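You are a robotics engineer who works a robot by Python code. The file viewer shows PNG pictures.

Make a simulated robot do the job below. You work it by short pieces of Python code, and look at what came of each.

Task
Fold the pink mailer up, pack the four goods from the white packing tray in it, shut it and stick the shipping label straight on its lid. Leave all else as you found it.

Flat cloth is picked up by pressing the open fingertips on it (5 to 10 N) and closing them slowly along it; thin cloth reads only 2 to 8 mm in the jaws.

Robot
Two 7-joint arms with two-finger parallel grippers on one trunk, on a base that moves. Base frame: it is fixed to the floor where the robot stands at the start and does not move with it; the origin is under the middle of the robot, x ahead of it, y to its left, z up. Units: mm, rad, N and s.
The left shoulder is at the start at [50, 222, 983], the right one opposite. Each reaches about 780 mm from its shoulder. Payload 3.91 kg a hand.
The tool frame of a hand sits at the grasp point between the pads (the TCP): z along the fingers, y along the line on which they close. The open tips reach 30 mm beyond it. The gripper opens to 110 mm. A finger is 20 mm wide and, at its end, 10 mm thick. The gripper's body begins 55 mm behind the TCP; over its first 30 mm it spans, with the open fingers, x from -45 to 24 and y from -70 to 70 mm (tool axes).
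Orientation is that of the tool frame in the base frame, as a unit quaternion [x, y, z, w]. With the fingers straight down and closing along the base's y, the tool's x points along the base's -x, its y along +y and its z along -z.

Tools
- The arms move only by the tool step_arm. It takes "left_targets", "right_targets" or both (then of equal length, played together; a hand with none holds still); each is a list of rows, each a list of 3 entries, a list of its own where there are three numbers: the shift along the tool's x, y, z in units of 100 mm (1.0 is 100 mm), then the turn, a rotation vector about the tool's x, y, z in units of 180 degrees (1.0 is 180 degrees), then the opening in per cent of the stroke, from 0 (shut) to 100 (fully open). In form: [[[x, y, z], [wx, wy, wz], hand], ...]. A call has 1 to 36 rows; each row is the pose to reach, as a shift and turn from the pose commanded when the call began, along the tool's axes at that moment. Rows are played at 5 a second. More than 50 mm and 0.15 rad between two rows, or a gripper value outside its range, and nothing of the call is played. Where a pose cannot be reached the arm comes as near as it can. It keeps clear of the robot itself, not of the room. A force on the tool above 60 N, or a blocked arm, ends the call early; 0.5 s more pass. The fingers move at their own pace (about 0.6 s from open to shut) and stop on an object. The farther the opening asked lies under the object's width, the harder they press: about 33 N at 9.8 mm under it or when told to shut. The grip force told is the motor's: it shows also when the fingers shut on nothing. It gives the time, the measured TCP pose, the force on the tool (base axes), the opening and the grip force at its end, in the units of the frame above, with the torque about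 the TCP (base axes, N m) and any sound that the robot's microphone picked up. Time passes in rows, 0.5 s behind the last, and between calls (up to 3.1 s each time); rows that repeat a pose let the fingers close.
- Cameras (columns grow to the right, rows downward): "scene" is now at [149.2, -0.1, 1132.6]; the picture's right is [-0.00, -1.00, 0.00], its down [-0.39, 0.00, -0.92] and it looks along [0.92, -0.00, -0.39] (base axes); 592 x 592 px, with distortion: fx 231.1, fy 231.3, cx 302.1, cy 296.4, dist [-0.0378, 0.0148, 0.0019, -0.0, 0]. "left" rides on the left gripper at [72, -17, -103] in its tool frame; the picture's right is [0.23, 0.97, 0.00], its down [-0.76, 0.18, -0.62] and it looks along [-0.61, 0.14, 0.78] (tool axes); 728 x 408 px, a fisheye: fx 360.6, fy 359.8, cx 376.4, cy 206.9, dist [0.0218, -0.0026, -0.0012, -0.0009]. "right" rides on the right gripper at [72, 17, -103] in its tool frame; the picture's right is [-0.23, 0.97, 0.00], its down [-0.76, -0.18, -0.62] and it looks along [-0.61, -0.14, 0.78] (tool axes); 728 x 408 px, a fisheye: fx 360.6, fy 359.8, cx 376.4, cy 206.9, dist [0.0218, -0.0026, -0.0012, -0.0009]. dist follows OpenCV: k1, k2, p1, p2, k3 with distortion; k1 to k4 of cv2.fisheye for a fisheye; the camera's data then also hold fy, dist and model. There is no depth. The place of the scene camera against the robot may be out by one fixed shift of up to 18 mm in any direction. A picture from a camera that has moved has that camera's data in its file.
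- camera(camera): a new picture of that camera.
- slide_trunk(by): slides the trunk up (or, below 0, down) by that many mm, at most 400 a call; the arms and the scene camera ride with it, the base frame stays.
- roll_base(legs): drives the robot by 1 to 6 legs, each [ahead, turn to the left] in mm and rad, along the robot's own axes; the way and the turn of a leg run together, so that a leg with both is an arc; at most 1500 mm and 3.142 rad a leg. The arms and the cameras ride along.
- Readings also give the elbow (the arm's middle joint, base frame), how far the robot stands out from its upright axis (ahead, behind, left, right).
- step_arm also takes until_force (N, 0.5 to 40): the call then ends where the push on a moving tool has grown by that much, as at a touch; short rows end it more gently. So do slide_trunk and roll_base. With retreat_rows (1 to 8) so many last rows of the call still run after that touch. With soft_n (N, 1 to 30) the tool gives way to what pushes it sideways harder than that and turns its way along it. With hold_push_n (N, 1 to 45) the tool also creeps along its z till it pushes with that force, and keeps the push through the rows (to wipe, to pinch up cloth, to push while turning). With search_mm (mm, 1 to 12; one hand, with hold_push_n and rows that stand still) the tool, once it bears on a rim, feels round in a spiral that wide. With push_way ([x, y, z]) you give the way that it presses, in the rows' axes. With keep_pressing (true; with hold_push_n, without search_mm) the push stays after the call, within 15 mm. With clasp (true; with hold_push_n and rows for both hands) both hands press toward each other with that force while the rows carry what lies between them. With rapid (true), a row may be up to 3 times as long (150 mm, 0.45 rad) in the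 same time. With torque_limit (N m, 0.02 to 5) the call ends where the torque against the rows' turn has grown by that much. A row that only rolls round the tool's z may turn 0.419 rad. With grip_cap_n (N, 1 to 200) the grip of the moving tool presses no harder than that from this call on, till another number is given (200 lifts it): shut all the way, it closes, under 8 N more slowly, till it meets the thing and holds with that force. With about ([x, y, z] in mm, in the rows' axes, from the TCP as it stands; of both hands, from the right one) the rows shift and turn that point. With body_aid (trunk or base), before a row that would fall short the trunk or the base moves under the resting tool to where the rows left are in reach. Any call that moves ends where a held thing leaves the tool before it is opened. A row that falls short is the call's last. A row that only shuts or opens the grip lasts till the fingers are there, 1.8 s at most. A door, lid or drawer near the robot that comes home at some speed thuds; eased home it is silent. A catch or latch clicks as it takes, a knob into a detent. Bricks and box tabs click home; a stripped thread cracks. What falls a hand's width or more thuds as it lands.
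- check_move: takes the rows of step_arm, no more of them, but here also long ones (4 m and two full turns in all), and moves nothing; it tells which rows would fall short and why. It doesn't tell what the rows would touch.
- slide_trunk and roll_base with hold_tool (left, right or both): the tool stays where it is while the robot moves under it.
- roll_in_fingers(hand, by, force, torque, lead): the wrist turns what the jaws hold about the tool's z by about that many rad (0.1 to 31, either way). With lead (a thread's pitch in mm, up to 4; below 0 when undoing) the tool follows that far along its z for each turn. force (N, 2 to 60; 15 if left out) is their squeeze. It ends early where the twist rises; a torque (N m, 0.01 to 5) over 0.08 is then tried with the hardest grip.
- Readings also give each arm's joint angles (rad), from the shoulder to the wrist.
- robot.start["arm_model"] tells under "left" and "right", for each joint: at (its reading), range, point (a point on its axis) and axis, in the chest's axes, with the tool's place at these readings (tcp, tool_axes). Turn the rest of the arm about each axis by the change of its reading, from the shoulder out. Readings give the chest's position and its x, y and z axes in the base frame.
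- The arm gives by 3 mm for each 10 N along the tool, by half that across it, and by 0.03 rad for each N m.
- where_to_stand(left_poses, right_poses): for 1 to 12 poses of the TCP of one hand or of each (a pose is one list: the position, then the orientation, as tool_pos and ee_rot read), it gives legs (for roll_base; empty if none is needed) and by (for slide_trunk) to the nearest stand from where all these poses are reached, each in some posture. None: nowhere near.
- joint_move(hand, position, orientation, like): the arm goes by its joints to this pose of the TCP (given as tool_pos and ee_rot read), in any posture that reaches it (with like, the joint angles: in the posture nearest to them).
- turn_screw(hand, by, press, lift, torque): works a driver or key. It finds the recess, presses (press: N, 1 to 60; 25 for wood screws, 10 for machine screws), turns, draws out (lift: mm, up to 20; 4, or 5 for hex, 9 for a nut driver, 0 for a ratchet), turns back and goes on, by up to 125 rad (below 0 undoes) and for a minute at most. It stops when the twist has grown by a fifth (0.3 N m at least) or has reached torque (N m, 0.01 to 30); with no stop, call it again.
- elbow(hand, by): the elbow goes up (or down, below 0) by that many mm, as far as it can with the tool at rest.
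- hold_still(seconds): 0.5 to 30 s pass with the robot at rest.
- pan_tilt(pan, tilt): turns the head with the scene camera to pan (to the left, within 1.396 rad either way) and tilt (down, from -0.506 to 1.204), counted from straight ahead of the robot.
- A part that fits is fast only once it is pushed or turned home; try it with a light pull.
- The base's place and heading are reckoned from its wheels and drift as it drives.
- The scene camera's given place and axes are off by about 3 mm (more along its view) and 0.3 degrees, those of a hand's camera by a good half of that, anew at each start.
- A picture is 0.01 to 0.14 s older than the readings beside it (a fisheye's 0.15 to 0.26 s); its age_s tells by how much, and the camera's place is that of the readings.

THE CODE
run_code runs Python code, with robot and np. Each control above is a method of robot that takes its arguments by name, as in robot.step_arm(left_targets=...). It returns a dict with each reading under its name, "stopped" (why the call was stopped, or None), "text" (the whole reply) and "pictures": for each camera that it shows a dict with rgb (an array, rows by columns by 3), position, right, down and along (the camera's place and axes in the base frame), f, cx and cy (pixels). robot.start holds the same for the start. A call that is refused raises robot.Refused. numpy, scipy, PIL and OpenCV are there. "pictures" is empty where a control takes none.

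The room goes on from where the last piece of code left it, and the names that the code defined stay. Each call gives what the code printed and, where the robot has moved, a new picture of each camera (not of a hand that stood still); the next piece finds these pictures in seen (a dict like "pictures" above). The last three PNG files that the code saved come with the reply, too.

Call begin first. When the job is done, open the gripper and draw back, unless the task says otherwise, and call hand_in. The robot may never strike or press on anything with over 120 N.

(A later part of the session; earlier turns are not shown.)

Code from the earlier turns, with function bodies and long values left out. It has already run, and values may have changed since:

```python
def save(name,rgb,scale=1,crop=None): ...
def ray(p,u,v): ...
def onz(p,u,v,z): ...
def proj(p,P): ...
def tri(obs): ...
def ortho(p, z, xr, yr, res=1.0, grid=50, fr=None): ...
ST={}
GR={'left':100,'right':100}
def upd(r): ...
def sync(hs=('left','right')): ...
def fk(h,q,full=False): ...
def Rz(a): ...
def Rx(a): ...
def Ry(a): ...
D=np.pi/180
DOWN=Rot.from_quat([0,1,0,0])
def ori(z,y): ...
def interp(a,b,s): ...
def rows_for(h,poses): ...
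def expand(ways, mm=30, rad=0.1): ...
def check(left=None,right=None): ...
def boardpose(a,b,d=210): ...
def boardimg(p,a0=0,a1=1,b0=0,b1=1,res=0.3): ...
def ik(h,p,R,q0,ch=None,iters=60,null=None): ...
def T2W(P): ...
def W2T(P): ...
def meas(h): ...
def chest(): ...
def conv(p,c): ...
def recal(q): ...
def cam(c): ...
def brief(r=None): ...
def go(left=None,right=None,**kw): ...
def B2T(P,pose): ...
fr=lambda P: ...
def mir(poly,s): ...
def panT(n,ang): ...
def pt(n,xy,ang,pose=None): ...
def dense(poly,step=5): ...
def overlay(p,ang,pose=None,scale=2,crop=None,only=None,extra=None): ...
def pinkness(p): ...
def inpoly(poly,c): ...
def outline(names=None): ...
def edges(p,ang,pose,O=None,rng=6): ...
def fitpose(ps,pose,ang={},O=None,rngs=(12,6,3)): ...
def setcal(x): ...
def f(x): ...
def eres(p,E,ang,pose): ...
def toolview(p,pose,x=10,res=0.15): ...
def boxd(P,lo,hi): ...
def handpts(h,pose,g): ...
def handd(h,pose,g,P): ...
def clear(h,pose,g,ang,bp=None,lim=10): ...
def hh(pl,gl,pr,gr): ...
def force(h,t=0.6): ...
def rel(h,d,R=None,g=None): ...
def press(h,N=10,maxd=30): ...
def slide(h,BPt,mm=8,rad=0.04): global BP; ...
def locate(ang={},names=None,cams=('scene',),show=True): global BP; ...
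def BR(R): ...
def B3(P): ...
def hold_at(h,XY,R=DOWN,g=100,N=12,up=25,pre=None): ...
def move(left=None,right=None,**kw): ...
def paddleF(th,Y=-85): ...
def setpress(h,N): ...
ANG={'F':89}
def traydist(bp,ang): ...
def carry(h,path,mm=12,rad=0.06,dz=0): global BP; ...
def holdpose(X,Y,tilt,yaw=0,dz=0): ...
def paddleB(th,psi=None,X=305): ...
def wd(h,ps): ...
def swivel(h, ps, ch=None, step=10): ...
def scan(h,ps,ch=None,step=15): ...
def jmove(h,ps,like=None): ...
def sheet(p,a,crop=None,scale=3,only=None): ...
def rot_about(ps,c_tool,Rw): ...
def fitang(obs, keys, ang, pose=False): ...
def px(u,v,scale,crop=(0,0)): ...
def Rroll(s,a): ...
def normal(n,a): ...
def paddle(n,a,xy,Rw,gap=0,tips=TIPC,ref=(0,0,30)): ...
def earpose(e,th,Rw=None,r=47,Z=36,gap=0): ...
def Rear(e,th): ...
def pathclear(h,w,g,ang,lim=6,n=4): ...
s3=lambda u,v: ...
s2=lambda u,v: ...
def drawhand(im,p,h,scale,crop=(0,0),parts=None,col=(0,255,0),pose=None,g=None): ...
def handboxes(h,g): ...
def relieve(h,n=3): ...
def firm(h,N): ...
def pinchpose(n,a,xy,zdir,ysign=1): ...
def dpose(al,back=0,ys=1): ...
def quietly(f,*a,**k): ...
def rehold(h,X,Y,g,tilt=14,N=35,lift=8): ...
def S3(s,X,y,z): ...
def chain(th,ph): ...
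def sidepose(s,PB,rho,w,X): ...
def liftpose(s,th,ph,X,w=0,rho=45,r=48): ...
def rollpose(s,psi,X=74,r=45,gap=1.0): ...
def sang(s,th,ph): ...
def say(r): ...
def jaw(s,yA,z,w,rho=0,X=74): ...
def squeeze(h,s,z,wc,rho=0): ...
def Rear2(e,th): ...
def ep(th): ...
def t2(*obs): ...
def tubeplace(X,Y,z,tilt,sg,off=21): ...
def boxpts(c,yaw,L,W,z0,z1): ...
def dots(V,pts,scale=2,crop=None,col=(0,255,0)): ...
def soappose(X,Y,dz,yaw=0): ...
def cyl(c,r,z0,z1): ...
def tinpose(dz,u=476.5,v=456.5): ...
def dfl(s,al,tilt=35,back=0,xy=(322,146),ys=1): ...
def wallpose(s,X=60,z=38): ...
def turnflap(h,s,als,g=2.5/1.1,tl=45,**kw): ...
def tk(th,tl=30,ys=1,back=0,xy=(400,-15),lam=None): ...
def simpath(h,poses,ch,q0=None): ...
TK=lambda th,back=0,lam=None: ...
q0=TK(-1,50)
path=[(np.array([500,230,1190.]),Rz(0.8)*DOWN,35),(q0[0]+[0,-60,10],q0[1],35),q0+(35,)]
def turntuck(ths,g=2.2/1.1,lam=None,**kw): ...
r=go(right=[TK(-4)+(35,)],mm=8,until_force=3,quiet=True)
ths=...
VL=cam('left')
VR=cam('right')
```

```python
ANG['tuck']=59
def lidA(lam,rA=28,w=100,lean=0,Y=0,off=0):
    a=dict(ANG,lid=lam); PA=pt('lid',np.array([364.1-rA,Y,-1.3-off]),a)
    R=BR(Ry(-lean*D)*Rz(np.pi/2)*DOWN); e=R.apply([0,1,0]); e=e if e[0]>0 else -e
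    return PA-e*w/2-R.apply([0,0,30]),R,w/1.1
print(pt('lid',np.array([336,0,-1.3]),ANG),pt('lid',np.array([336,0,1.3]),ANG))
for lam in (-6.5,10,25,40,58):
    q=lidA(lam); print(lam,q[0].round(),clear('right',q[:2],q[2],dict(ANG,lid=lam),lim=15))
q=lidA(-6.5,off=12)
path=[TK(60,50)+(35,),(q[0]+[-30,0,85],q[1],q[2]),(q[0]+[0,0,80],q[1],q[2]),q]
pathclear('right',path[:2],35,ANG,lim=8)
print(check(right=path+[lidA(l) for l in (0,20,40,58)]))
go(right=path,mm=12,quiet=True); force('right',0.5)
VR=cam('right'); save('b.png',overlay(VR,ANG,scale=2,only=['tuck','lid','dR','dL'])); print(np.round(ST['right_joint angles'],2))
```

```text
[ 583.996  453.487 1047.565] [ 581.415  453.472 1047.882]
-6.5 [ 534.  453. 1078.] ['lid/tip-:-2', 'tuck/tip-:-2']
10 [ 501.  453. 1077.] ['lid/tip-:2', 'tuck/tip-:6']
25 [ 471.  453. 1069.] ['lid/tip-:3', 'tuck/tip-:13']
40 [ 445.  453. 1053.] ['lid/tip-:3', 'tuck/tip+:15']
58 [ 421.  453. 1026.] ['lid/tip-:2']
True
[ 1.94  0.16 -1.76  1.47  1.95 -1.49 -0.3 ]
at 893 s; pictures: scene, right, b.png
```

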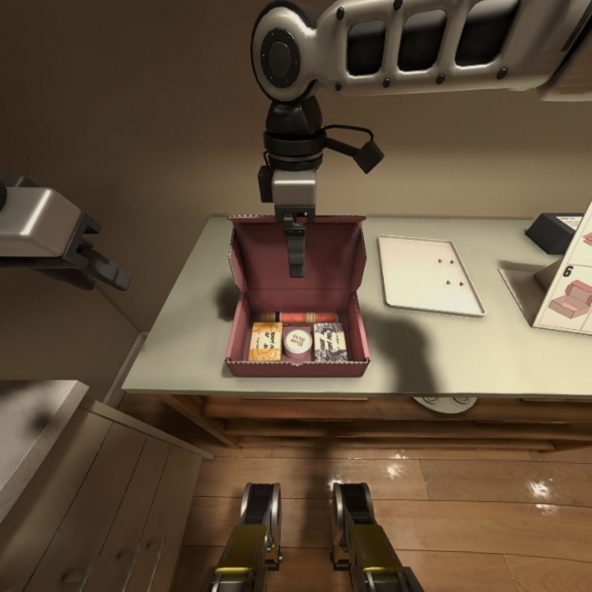

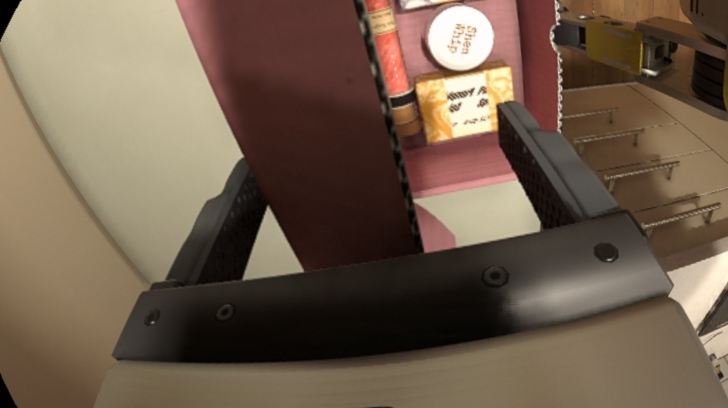

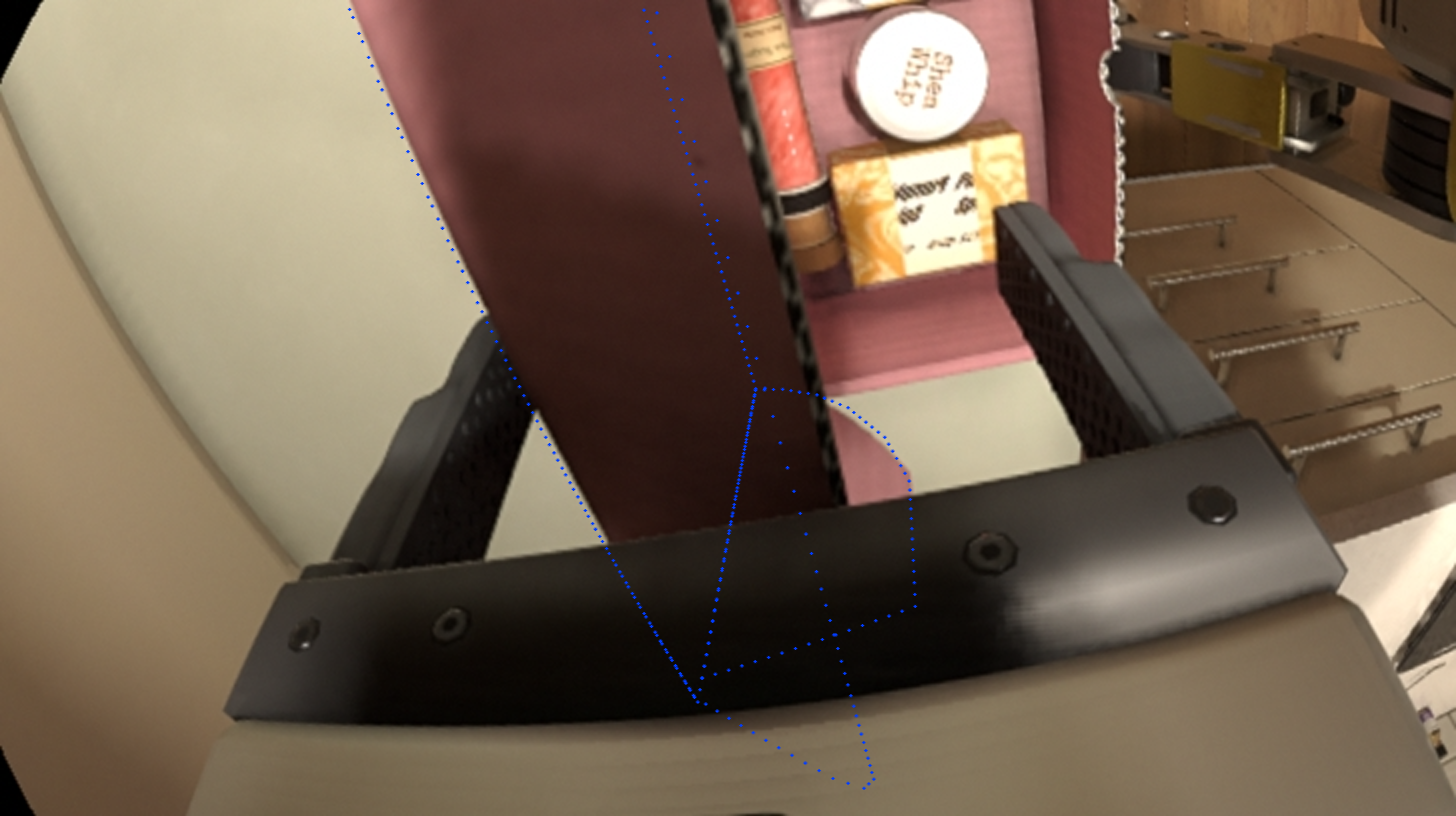

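```python
def pushlid(ls,**k):
    r=go(right=[lidA(l,**k) for l in ls],mm=5,rad=0.06,quiet=True,until_force=6); a=say(r)[1:]; F=force('right',0.6)
    print(ls[-1],a,'F',F.round(1),'T',W2T(ST['right_wrist_torque']).round(2),np.round(ST['right_joint angles'],2)); return r
for ls in ((-3,5,12,20),(26,32,38)):
    r=pushlid(ls)
    if r['stopped']: break
ANG['lid']=ls[-1]; ANG['tuck']=62
S=cam('scene'); VL=cam('left')
save('a.png',overlay(S,ANG,scale=5,crop=(200,200,400,390),only=['base','F','lid','tuck','dL','dR','sL','sR']))
save('b.png',overlay(VL,ANG,scale=3,only=['tuck','lid','dR','dL','sL'],crop=(0,0,330,260)))
```

```text
20 [] F [1.4 0.4 0.6] T [-0.02 -0.07  0.  ] [ 1.99  0.2  -1.75  1.74  1.96 -1.43 -0.09]
38 [] F [1.4 0.1 1.9] T [ 0.02 -0.14  0.  ] [ 2.    0.2  -1.77  1.86  1.95 -1.36  0.02]
at 900 s; pictures: scene, right, a.png, b.png
```

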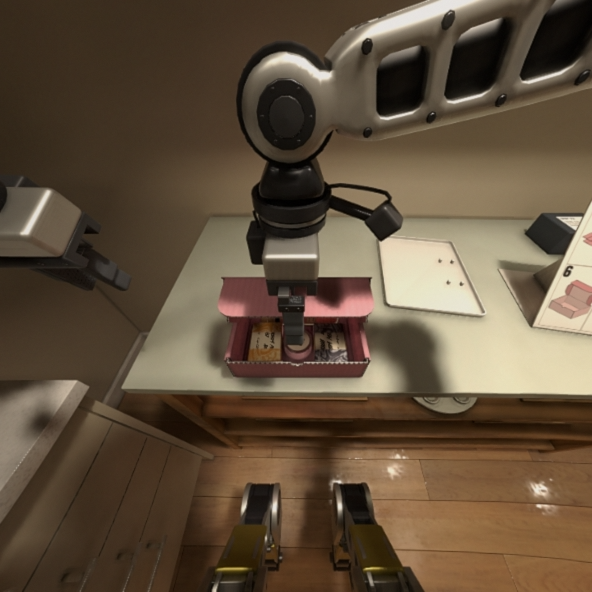

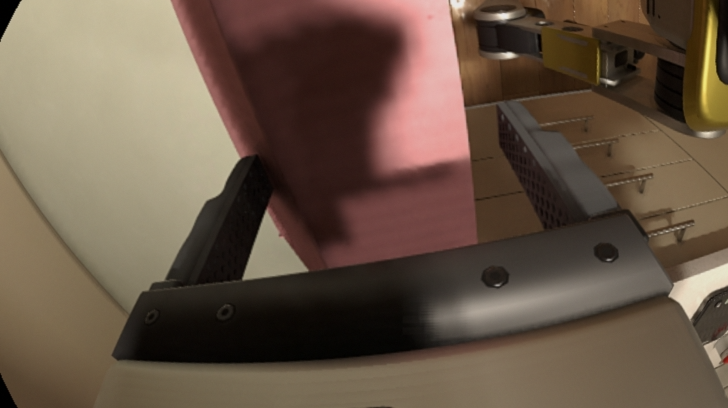

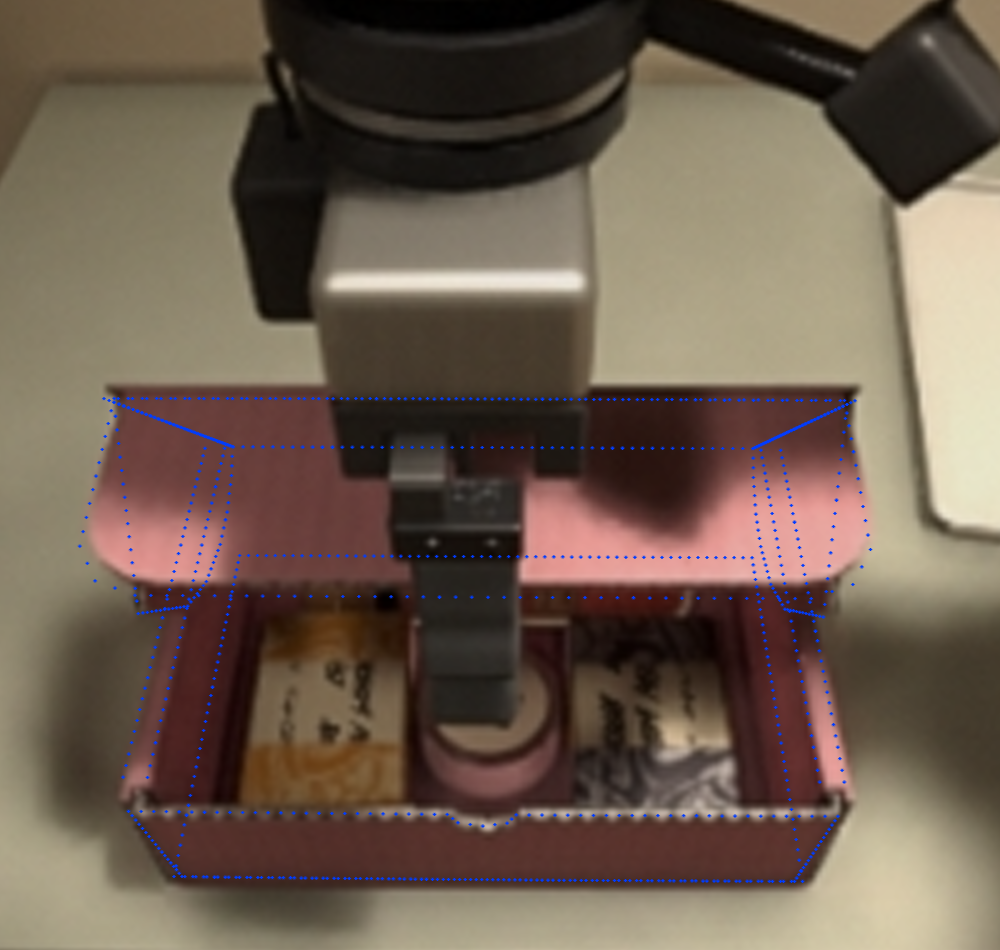

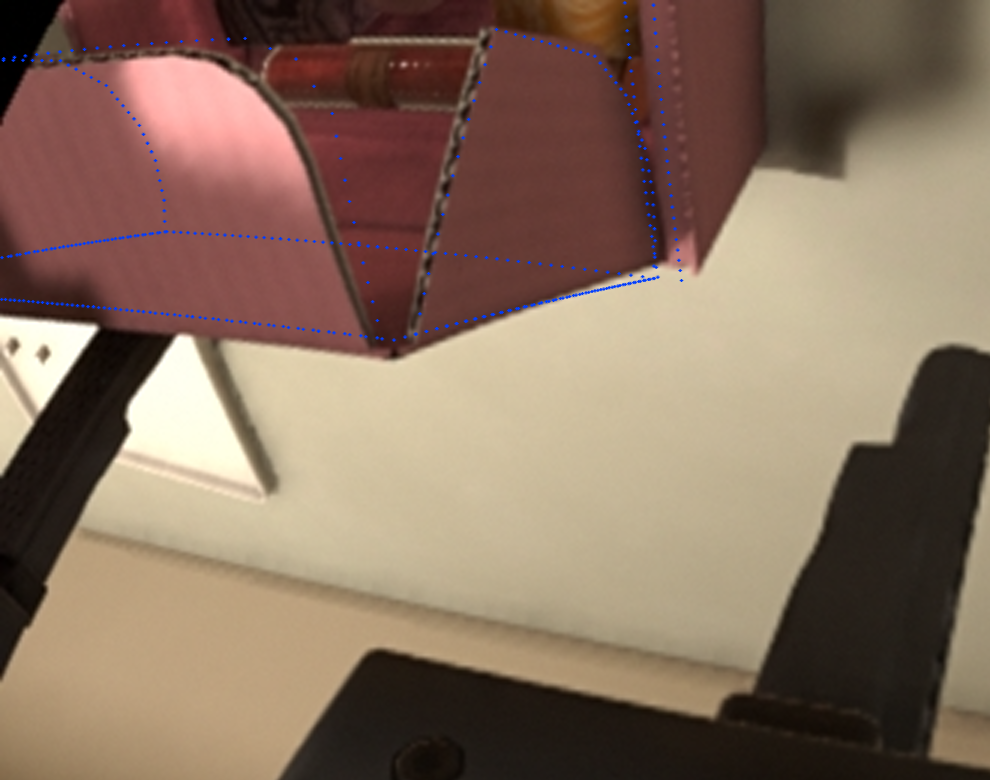

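```python
r=pushlid((44,50,55))
ANG['lid']=55
# left hand to a side view
Rv=ori([0,-np.sin(50*D),-np.cos(50*D)],[-1,0,0]); print(Rv.as_matrix()[:,0])
if Rv.as_matrix()[2,0]>0: Rv=ori([0,-np.sin(50*D),-np.cos(50*D)],[1,0,0])
Rv=ori([0,-np.sin(35*D),-np.cos(35*D)],[1,0,0]); 
if Rv.as_matrix()[1,0]<0: Rv=ori([0,-np.sin(35*D),-np.cos(35*D)],[-1,0,0])
print(Rv.as_matrix()[:,0])
q=(np.array([465,640,965.]),Rv)
print(clear('left',q,90,ANG,lim=40),hh(q,90,meas('right'),91))
go(left=[(np.array([450,690,1040.]),Rz(-0.8)*DOWN,90),q+(90,)],mm=20,quiet=True); force('left',0.5)
VL=cam('left'); S=cam('scene')
save('b.png',overlay(VL,ANG,scale=2,only=['tuck','lid','dL','sL','F','B','oL']))
save('a.png',overlay(S,ANG,scale=5,crop=(200,250,400,390),only=['base','F','lid','tuck','dL','dR','sL','sR']))
```

```text
55 [] F [ 0.4 -0.1  2.6] T [-0.01 -0.07 -0.04] [ 1.97  0.19 -1.79  1.96  1.89 -1.3   0.12]
[ 0.    -0.643  0.766]
[ 0.     0.819 -0.574]
[] 143.74304327229058
at 907 s; pictures: scene, right, left, b.png, a.png
```

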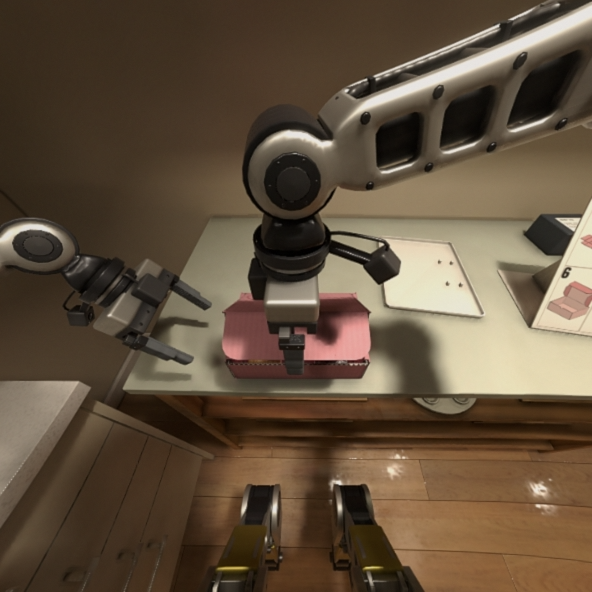

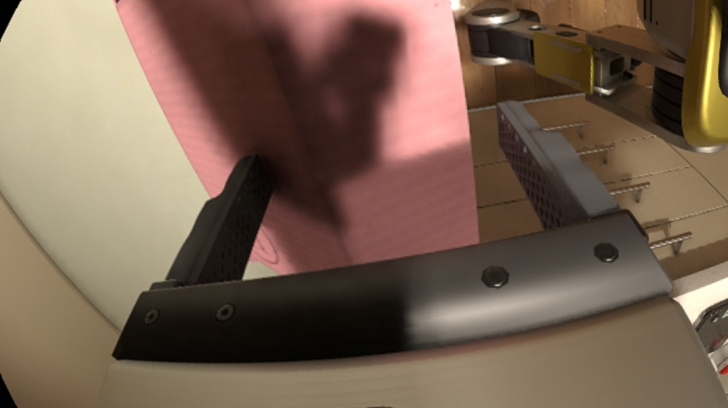

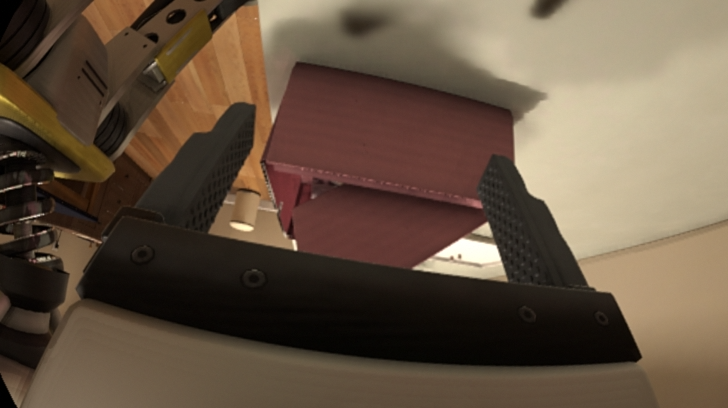

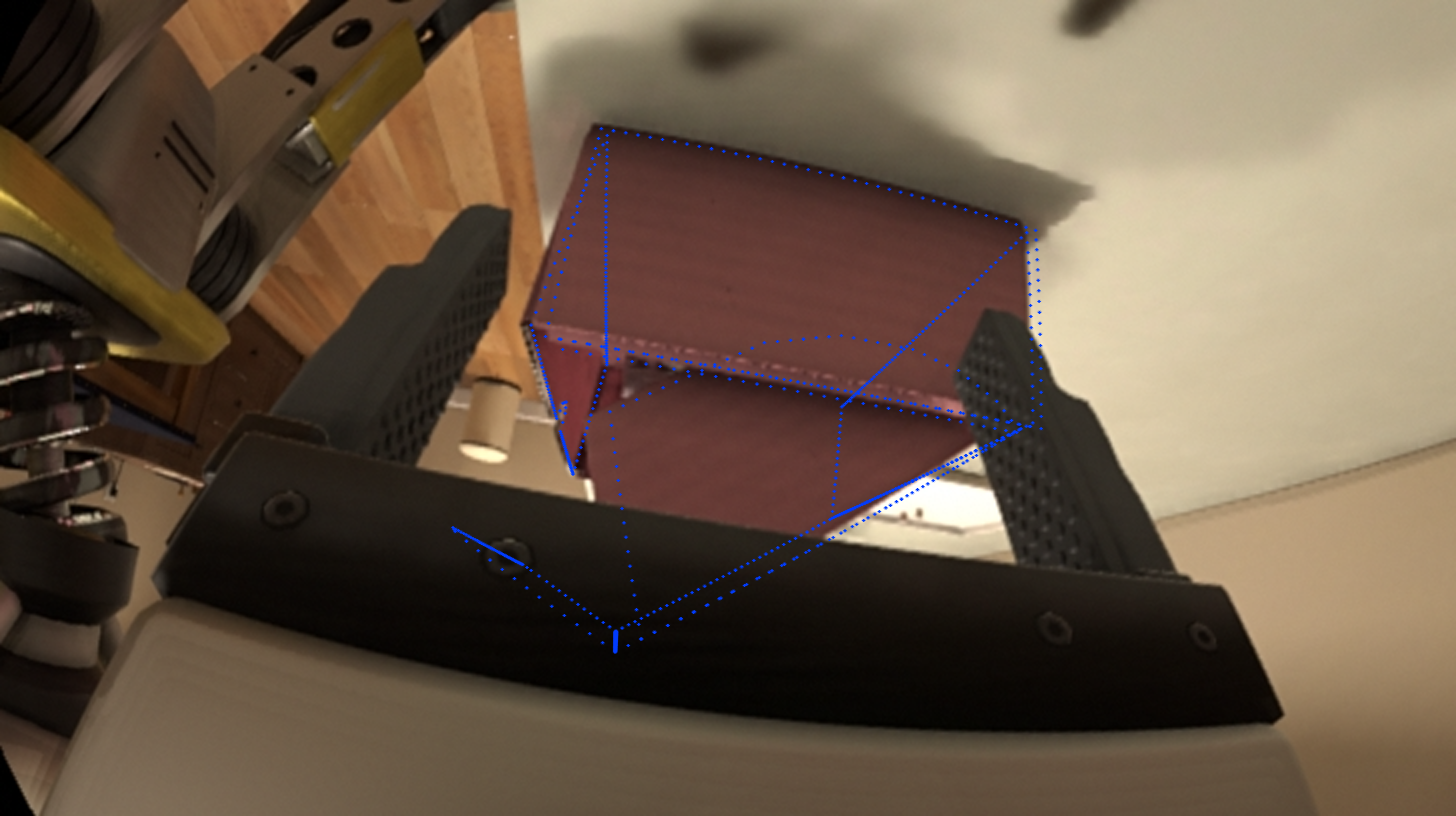

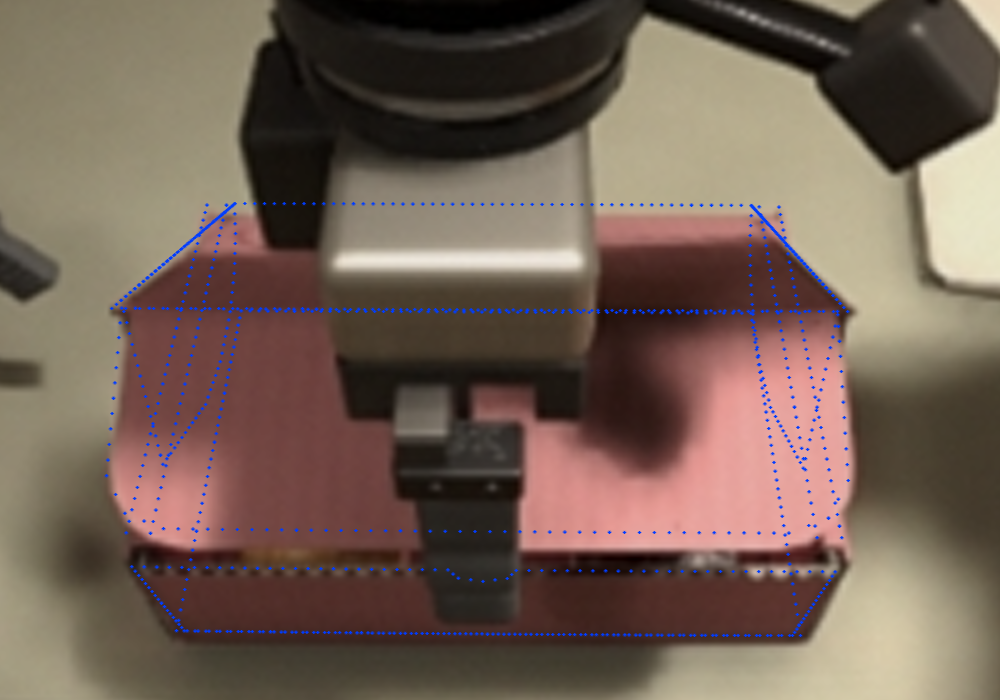

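```python
Rv2=ori([0,-np.sin(62*D),-np.cos(62*D)],Rv.apply([0,1,0]))
q=(np.array([455,625,1030.]),Rv2); print(wd('left',q),clear('left',q,100,ANG,lim=40))
go(left=[q+(100,)],mm=15,quiet=True); force('left',0.5)
VL=cam('left'); S=cam('scene'); print(VL['position'])
save('b.png',overlay(VL,ANG,scale=4,only=['tuck','lid','dL','sL','F','B','oL'],crop=(170,0,560,260)))
save('a.png',VL['rgb'],4,crop=(170,0,560,260))
```

```text
(array([ 455.,  793., 1119.]), 333) []
[ 439.908  746.03  1014.827]
at 909 s; pictures: scene, left, b.png, a.png
```

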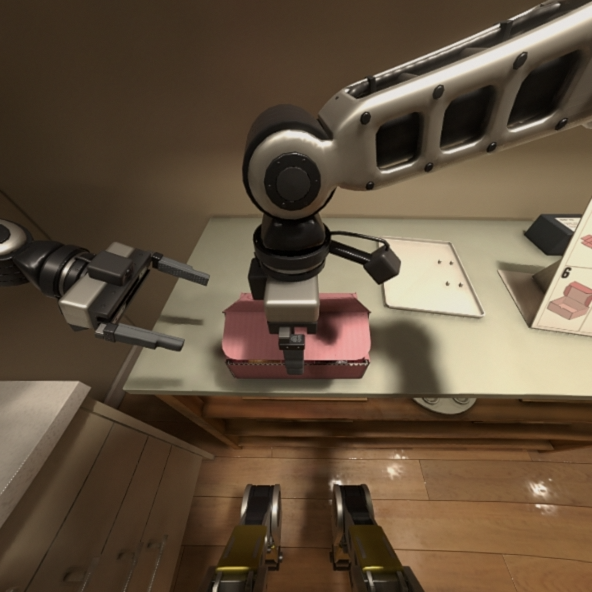

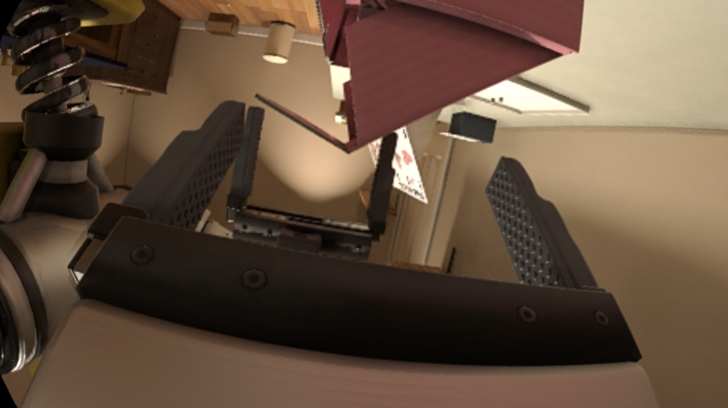

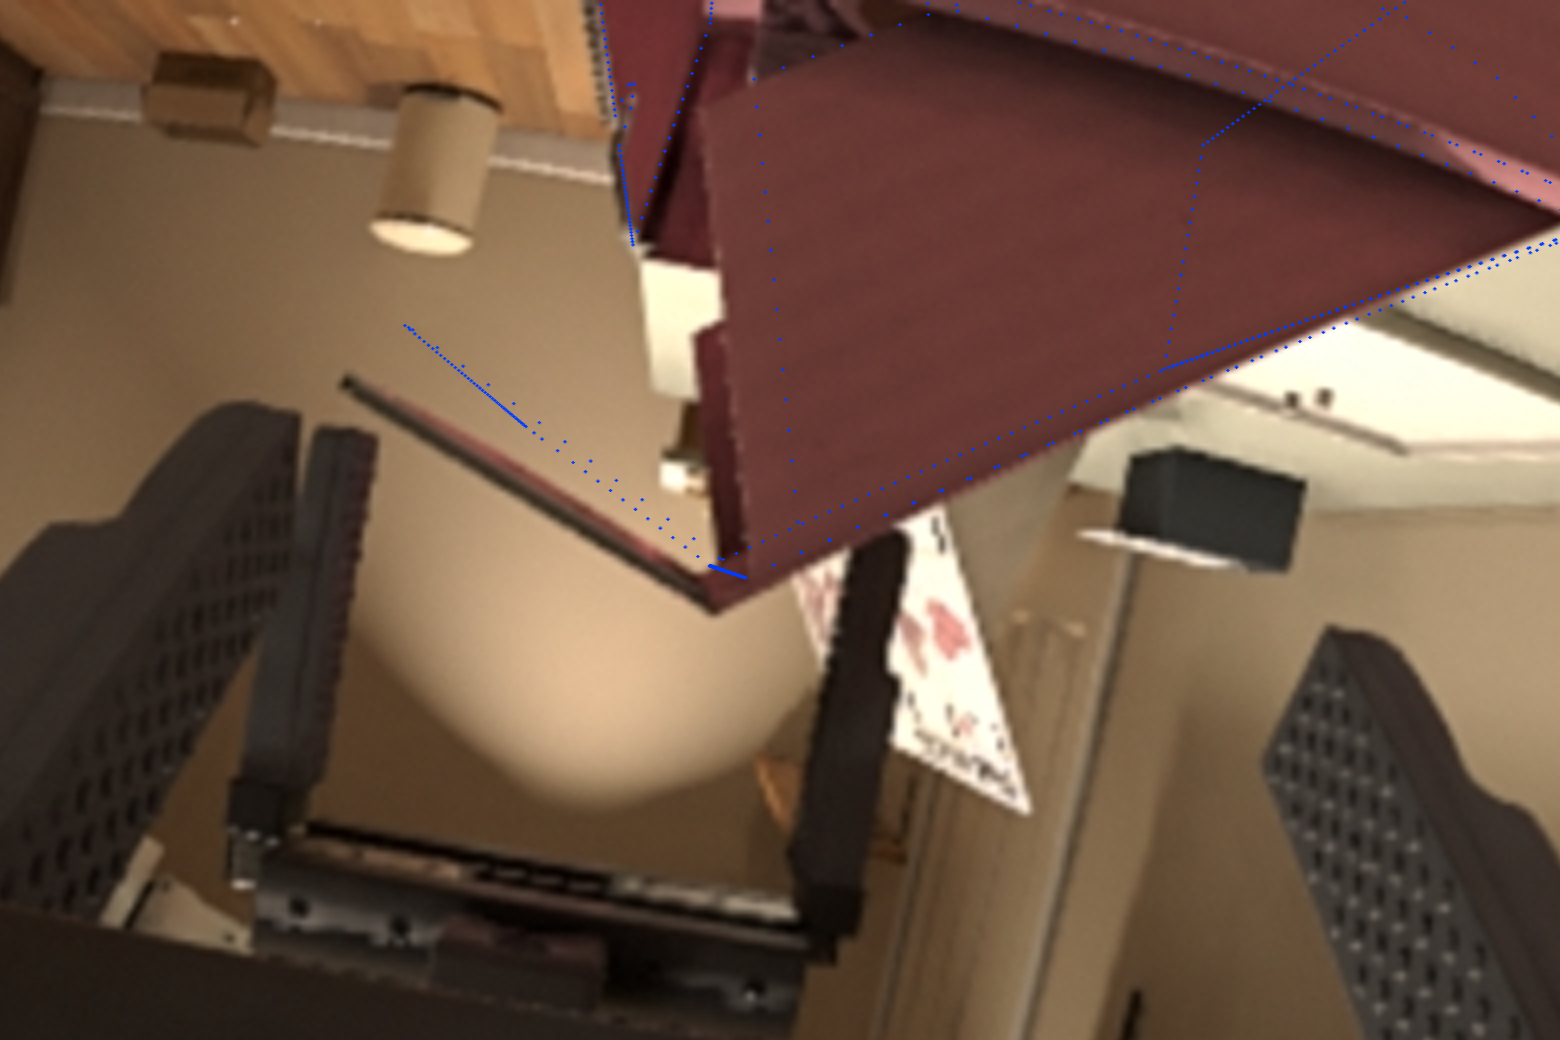

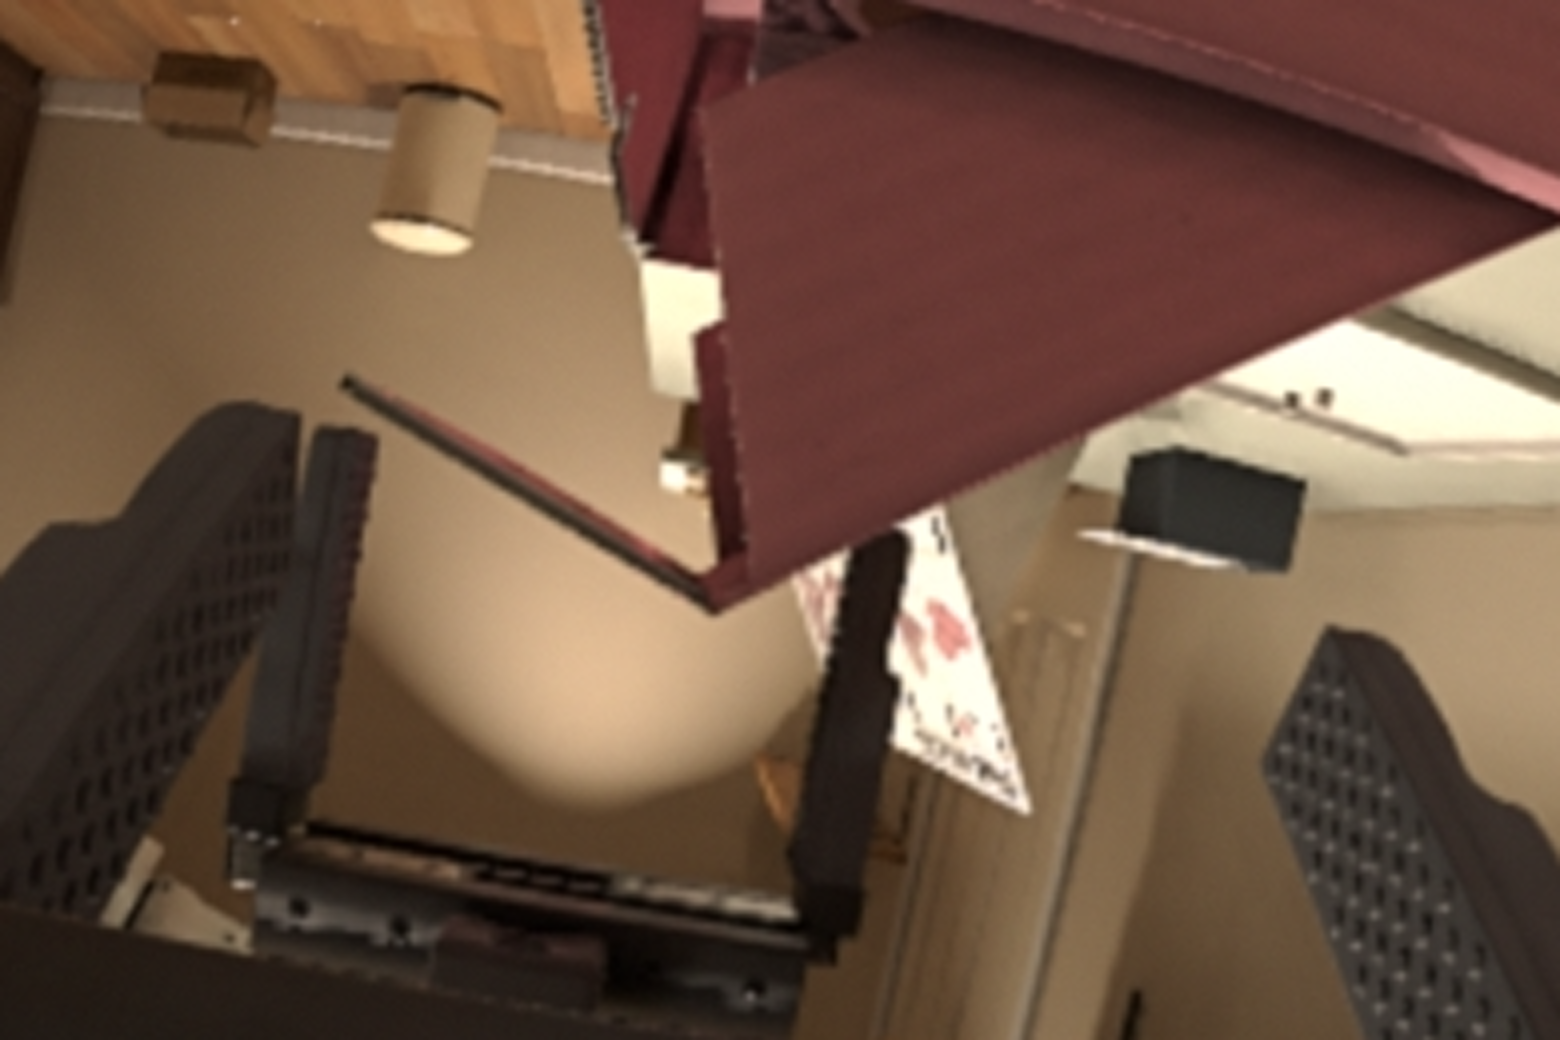

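```python
def side(V,v,ur=(370,600),zr=(850,1030),res=0.2,grid=10):
    # image: right = +u, up = +z
    f=lambda P: np.stack([-P[:,1],np.full(len(P),v),P[:,0]],1)
    return ortho(V,0,zr,(-ur[1],-ur[0]),res,grid,fr=f)
save('a.png',side(VL,452.5+104))
for n,xy in (('lid',(219.6,104)),('lid',(364.1,104)),('tuck',(425,85)),('F',(-70.2,112))): print(n,pt(n,np.array(xy),ANG).round(1))
def onv(p,u,v,vv):
    o,d=ray(p,u,v); return (o+d*(vv-o[1])/d[1]).round(1)
cr=(170,0)
print('crease',onv(VL,*px(714,606,4,cr),556.5),'tip near',onv(VL,*px(347,381,4,cr),537))
print('front top far',onv(VL,*px(630,240,4,cr),341),'front top at notch',onv(VL,*px(604,90,4,cr),465))
```

```text
lid [567.9 557.4 932.2]
lid [ 450.3  556.7 1016.1]
tuck [395.9 537.4 988.9]
F [411.5 564.5 930.8]
crease [ 447.1  556.5 1020.6] tip near [389.1 537.  998.2]
front top far [412.  341.  929.9] front top at notch [409.  465.  926.5]
at 909 s; pictures: a.png
```

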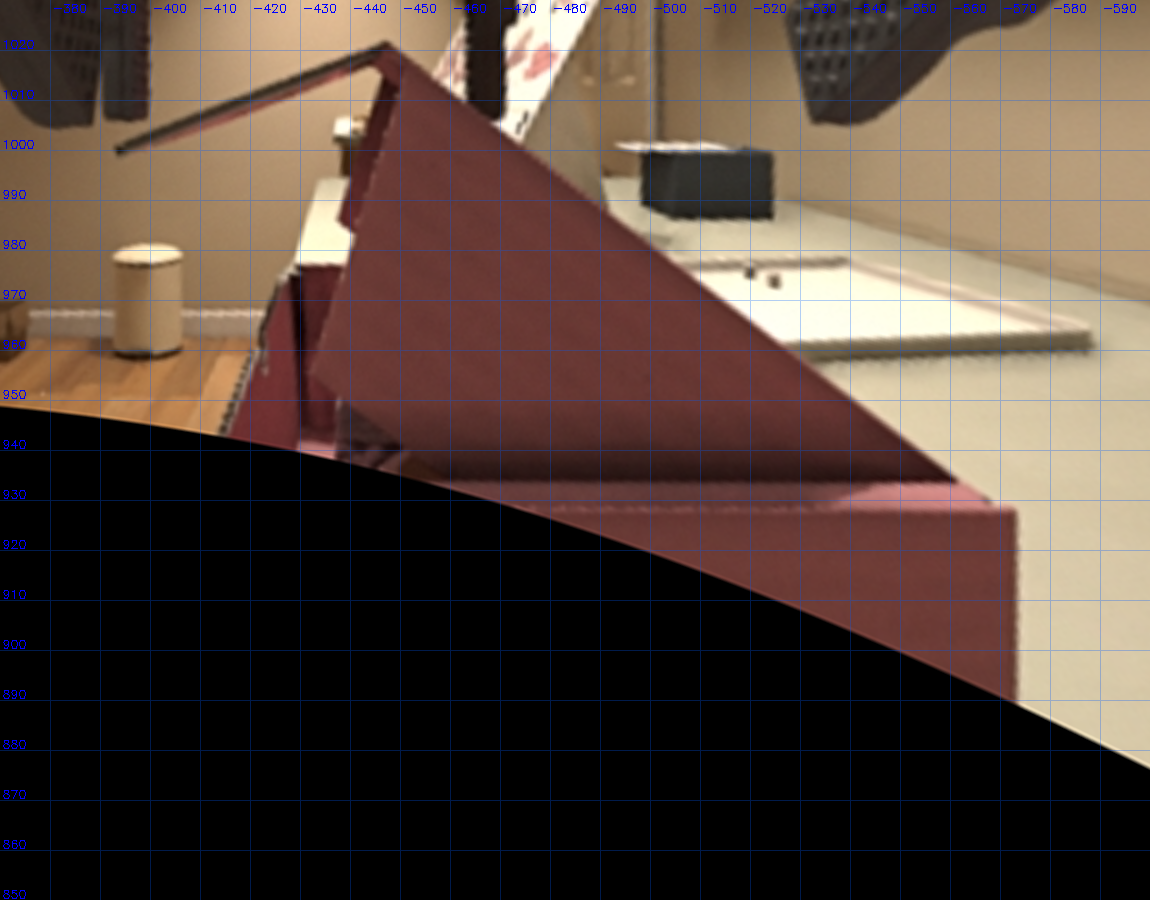

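```python
HH=np.array([563.5,931.]); LL,LT=146.4,62.2; VC=452.7
def prof(lam,th):
    l=np.array([-np.sin(lam*D),np.cos(lam*D)]); n=np.array([np.cos(lam*D),np.sin(lam*D)]); a=(lam+th)*D
    t=np.array([-np.sin(a),np.cos(a)]); m=np.array([np.cos(a),np.sin(a)]); C=HH+LL*l
    return C,l,n,t,m,C+LT*t
def strad(lam,th,rA=30,rB=38,dw=0):
    C,l,n,t,m,tip=prof(lam,th); PA=C-rA*l+1.3*n; PB=C+rB*t+1.3*m; e=PA-PB; w=np.linalg.norm(e); e/=w; lean=np.degrees(np.arctan2(e[1],e[0]))
    w+=dw; R=Ry(-lean*D)*Rz(np.pi/2+0.006)*DOWN; M=PA-e*w/2
    return np.array([M[0],VC,M[1]])-R.apply([0,0,30]),R,w/1.1
pm=meas('right'); tipA=pm[0]+pm[1].apply([0,-50,30]); print('tipA',tipA); C,l,n,t,m,tip=prof(52.5,58); print('rA',(C-tipA[[0,2]])@l,'off',(tipA[[0,2]]-C)@n)
for lam,th in ((53,58),(55,80),(57,103),(65,103),(71,103)):
    q=strad(lam,th); print(lam,th,q[0].round(1),round(q[2]*1.1,1),np.round(q[1].apply([0,0,1]),2),'tip',prof(lam,th)[5].round(1),'B low',(q[0]+q[1].apply([0,q[2]*.55+10,30])).round(1))
A2=dict(ANG,B=93,lid=50,tuck=58)
def stop(u=578,v=450,z=885,a=40,b=8,flip=False):
    d=np.array([-np.sin(b*D),-np.sin(a*D)*np.cos(b*D),-np.cos(a*D)*np.cos(b*D)]); R=ori(d,np.array([0,np.cos(a*D),-np.sin(a*D)])*(-1 if flip else 1))
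    return np.array([u,v,z])-R.apply([0,0,30]),R
for flip in (False,True):
  for a in (25,45):
    for b in (5,20):
        q=stop(a=a,b=b,flip=flip); sw=[o for o in swivel('left',q,step=10) if o[0][5]<0]; sw.sort(key=lambda o:-o[1])
        print(flip,a,b,clear('left',q,20,A2,lim=20),[round(hh(q,20,s_[:2],s_[2])) for s_ in (strad(53,58),strad(65,103))],(sw[0][0].round(2),round(sw[0][1],2)) if sw else None)
```

```text
tipA [ 474.82   452.464 1000.213]
rA 33.91163426260702 off 0.9256268422828363
53 58 [ 443.3  452.7 1034.3] 60.9 [-0.08  0.   -1.  ] tip [388.5 996.8] B low [ 400.7  452.5 1007.5]
55 80 [ 436.9  452.7 1023.4] 54.0 [ 0.18  0.   -0.98] tip [399.6 971. ] B low [406.  452.5 987.2]
57 103 [ 433.1  452.7 1012.3] 44.8 [ 0.45  0.   -0.89] tip [419.4 952.3] B low [417.6 452.5 971. ]
65 103 [423.1 452.7 993.4] 44.8 [ 0.57  0.   -0.82] tip [417.9 932. ] B low [413.4 452.5 950.3]
71 103 [417.3 452.7 978.4] 44.8 [ 0.65  0.   -0.76] tip [418.6 916.8] B low [412.2 452.5 934.5]
False 25 5 ['base/tip+:16', 'B/tip+:1', 'lid/body:3', 'sL/body:17', 'iL/body:17', 'dL/body:14', 'table:16'] [10, 37] (array([ 1.41,  0.46, -1.67,  1.47,  1.79, -1.08,  0.87]), np.float64(0.86))
False 25 20 ['base/tip+:18', 'B/tip+:2', 'lid/f-:15', 'table:14'] [37, 77] (array([ 1.48,  0.29, -1.82,  1.11,  2.19, -1.28,  0.56]), np.float64(0.67))
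False 45 5 ['base/tip+:10', 'B/body:-4', 'lid/body:-4', 'eBL/body:-3', 'oL/body:-7', 'sL/body:-3', 'iL/body:-3', 'dL/body:-1', 'table:11'] [52, 59] (array([ 1.09,  0.58, -1.32,  1.46,  1.86, -1.04,  0.57]), np.float64(0.97))
False 45 20 ['base/tip+:11', 'B/tip+:1', 'lid/f-:15', 'eBL/body:20', 'oL/body:17', 'iL/body:19', 'table:9'] [75, 93] (array([ 1.24,  0.42, -1.52,  1.11,  2.21, -1.28,  0.31]), np.float64(0.66))
True 25 5 ['base/tip-:16', 'B/tip-:1', 'lid/body:3', 'sL/body:17', 'iL/body:17', 'dL/body:14', 'table:16'] [49, 73] (array([ 1.28,  0.46, -1.48,  1.47,  1.65, -1.2 , -2.25]), np.float64(0.75))
True 25 20 ['base/tip-:18', 'B/tip-:2', 'lid/f+:15', 'table:14'] [85, 97] (array([ 1.29,  0.31, -1.47,  1.11,  1.88, -1.44, -2.49]), np.float64(0.51))
True 45 5 ['base/tip-:10', 'B/body:-4', 'lid/bump:-6', 'eBL/body:-3', 'oL/body:-7', 'sL/body:-3', 'iL/body:-3', 'dL/body:-1', 'table:11'] [78, 84] (array([ 0.85,  0.49, -0.94,  1.46,  1.59, -1.27, -2.53]), np.float64(0.47))
True 45 20 ['base/tip-:11', 'B/tip-:1', 'lid/bump:6', 'eBL/body:20', 'oL/body:17', 'iL/body:19', 'table:9'] [98, 106] (array([ 0.9 ,  0.28, -0.8 ,  1.11,  1.6 , -1.62, -2.71]), np.float64(0.29))
at 909 s; pictures: none, as the robot has not moved
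```

```python
q=stop(u=576.3,v=452,z=888,a=30,b=20); print(handpts('left',q,27)[:,0].min(),clear('left',q,27,A2,lim=12))
H_=handpts('left',q,27); m=H_[:,2]<925; print(H_[m,0].min())
qa=(q[0]+[18,0,0],q[1]); qb=(q[0]+[30,60,90],q[1]); qc=(np.array([540,640,1060.]),Rz(-0.5)*Rx(-20*D)*DOWN)
path=[(np.array([470,660,1050.]),Rv,27),qc+(27,),qb+(27,),qa+(27,)]
pathclear('left',path,27,A2,lim=15)
print([round(hh(p_[:2],27,meas('right'),91)) for p_ in path])
go(left=path[:3],mm=18,quiet=True); r=go(left=path[3:],mm=8,until_force=4,quiet=True); force('left',0.5)
VL=cam('left'); save('b.png',overlay(VL,A2,scale=2,only=['B','lid']))
```

```text
524.9968880279266 ['B/tip+:1']
566.9030737921408
  seg 3 1.00 ['table:14']
[145, 126, 98, 61]
at 920 s; pictures: scene, left, b.png
```

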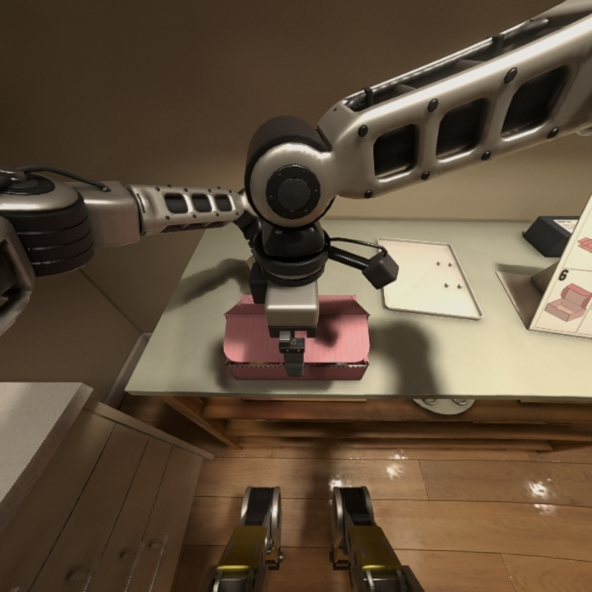

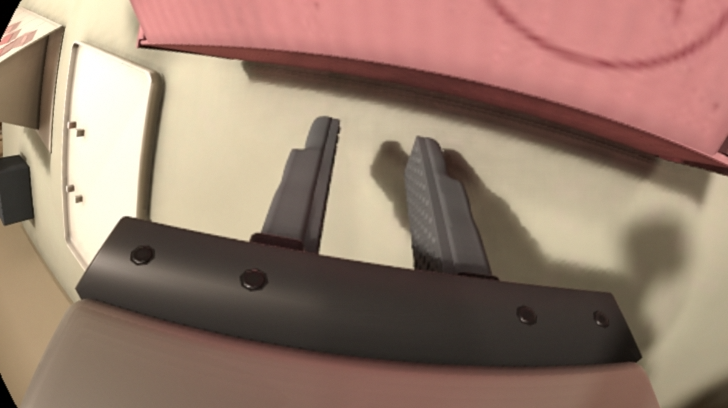

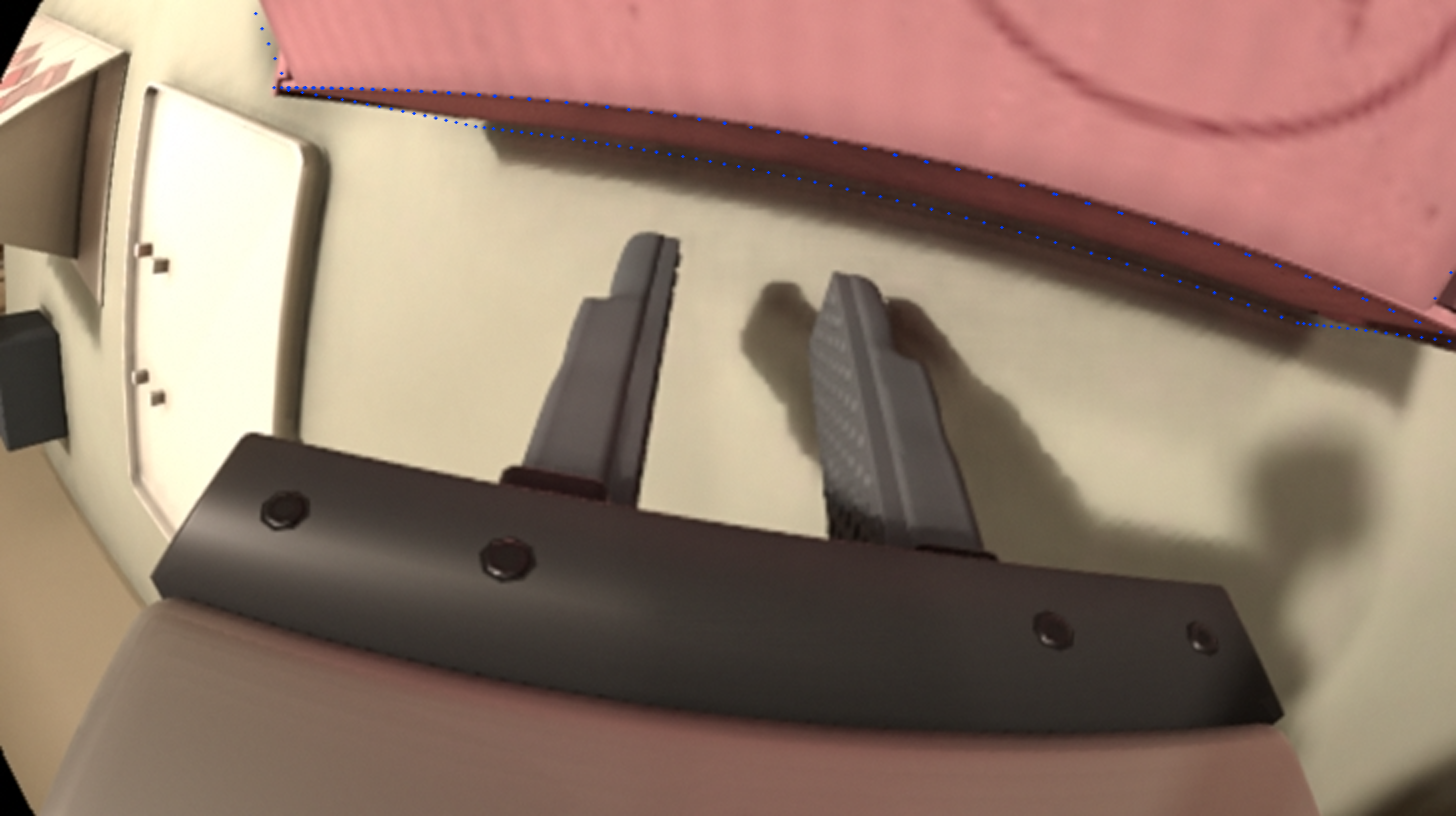

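```python
q=stop(u=575.5,v=452,z=888,a=30,b=20)
r=go(left=[q+(27,)],mm=2,until_force=2.5,quiet=True); print(r['stopped'],meas('left')[0]-q[0],force('left',0.6))
def dostrad(seq,**k):
    r=go(right=[strad(l,t,rA=34,**k) for l,t in seq],mm=3,rad=0.04,quiet=True,until_force=9); a=say(r)[1:]; F=force('right',0.7)
    print(seq[-1],a,'F',F.round(1),'w',ST['right_grip_width'],round(GR['right']*1.1,1),'gf',ST['right_gripper_force'],'FL',W2T(ST['left_contact_force']).round(1),np.round(ST['right_joint angles'],2)); return r
print(check(right=[strad(l,t,rA=34) for l,t in ((53,58),(55,80),(57,103),(65,103),(71,103))]))
print([round(hh(q,27,s_[:2],s_[2])) for s_ in (strad(53,58,34),strad(65,103,34))])
dostrad([(52.5,58)],dw=36); dostrad([(52.5,58)],dw=18); dostrad([(52.5,58)]*2,dw=2)
dostrad([(53,65),(53,72),(53,78),(53,85)])
VR=cam('right'); S=cam('scene')
def ppts(lam,th):
    C,l,n,t,m,tip=prof(lam,th); vs=np.linspace(-100,100,41)
    return np.array([[a[0]-0.006*v,VC+v,a[1]] for a in (C,tip,(410.5,930.5)) for v in vs])
save('b.png',dots(VR,ppts(53,85),2)); save('a.png',dots(S,ppts(53,85),5,(200,270,400,390)))
```

```text
None [-1.697 -0.166 -0.414] [ 0.366 -0.846  0.2  ]
True
[40, 74]
(52.5, 58) [] F [ 0.7  0.7 -0.2] w 100.4 100.3 gf 0.8 FL [-0.4 -0.3  0.6] [ 1.91  0.2  -1.78  1.87  1.97 -1.34  0.02]
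(52.5, 58) [] F [0.3 0.6 2.2] w 82.4 82.3 gf 0.1 FL [-0.1 -0.1  0.1] [ 1.9   0.2  -1.79  1.84  1.97 -1.35 -0.01]
(52.5, 58) [] F [-0.1 -0.4  2.4] w 66.8 66.3 gf 0.7 FL [0.1 1.  0.6] [ 1.89  0.2  -1.79  1.82  1.96 -1.36 -0.03]
(53, 85) [] F [-2.  -0.2  2.5] w 55.5 54.9 gf 0.6 FL [ 0.4 -0.4  0.3] [ 1.98  0.17 -1.85  1.99  1.73 -1.25  0.2 ]
at 931 s; pictures: scene, right, left, b.png, a.png
```

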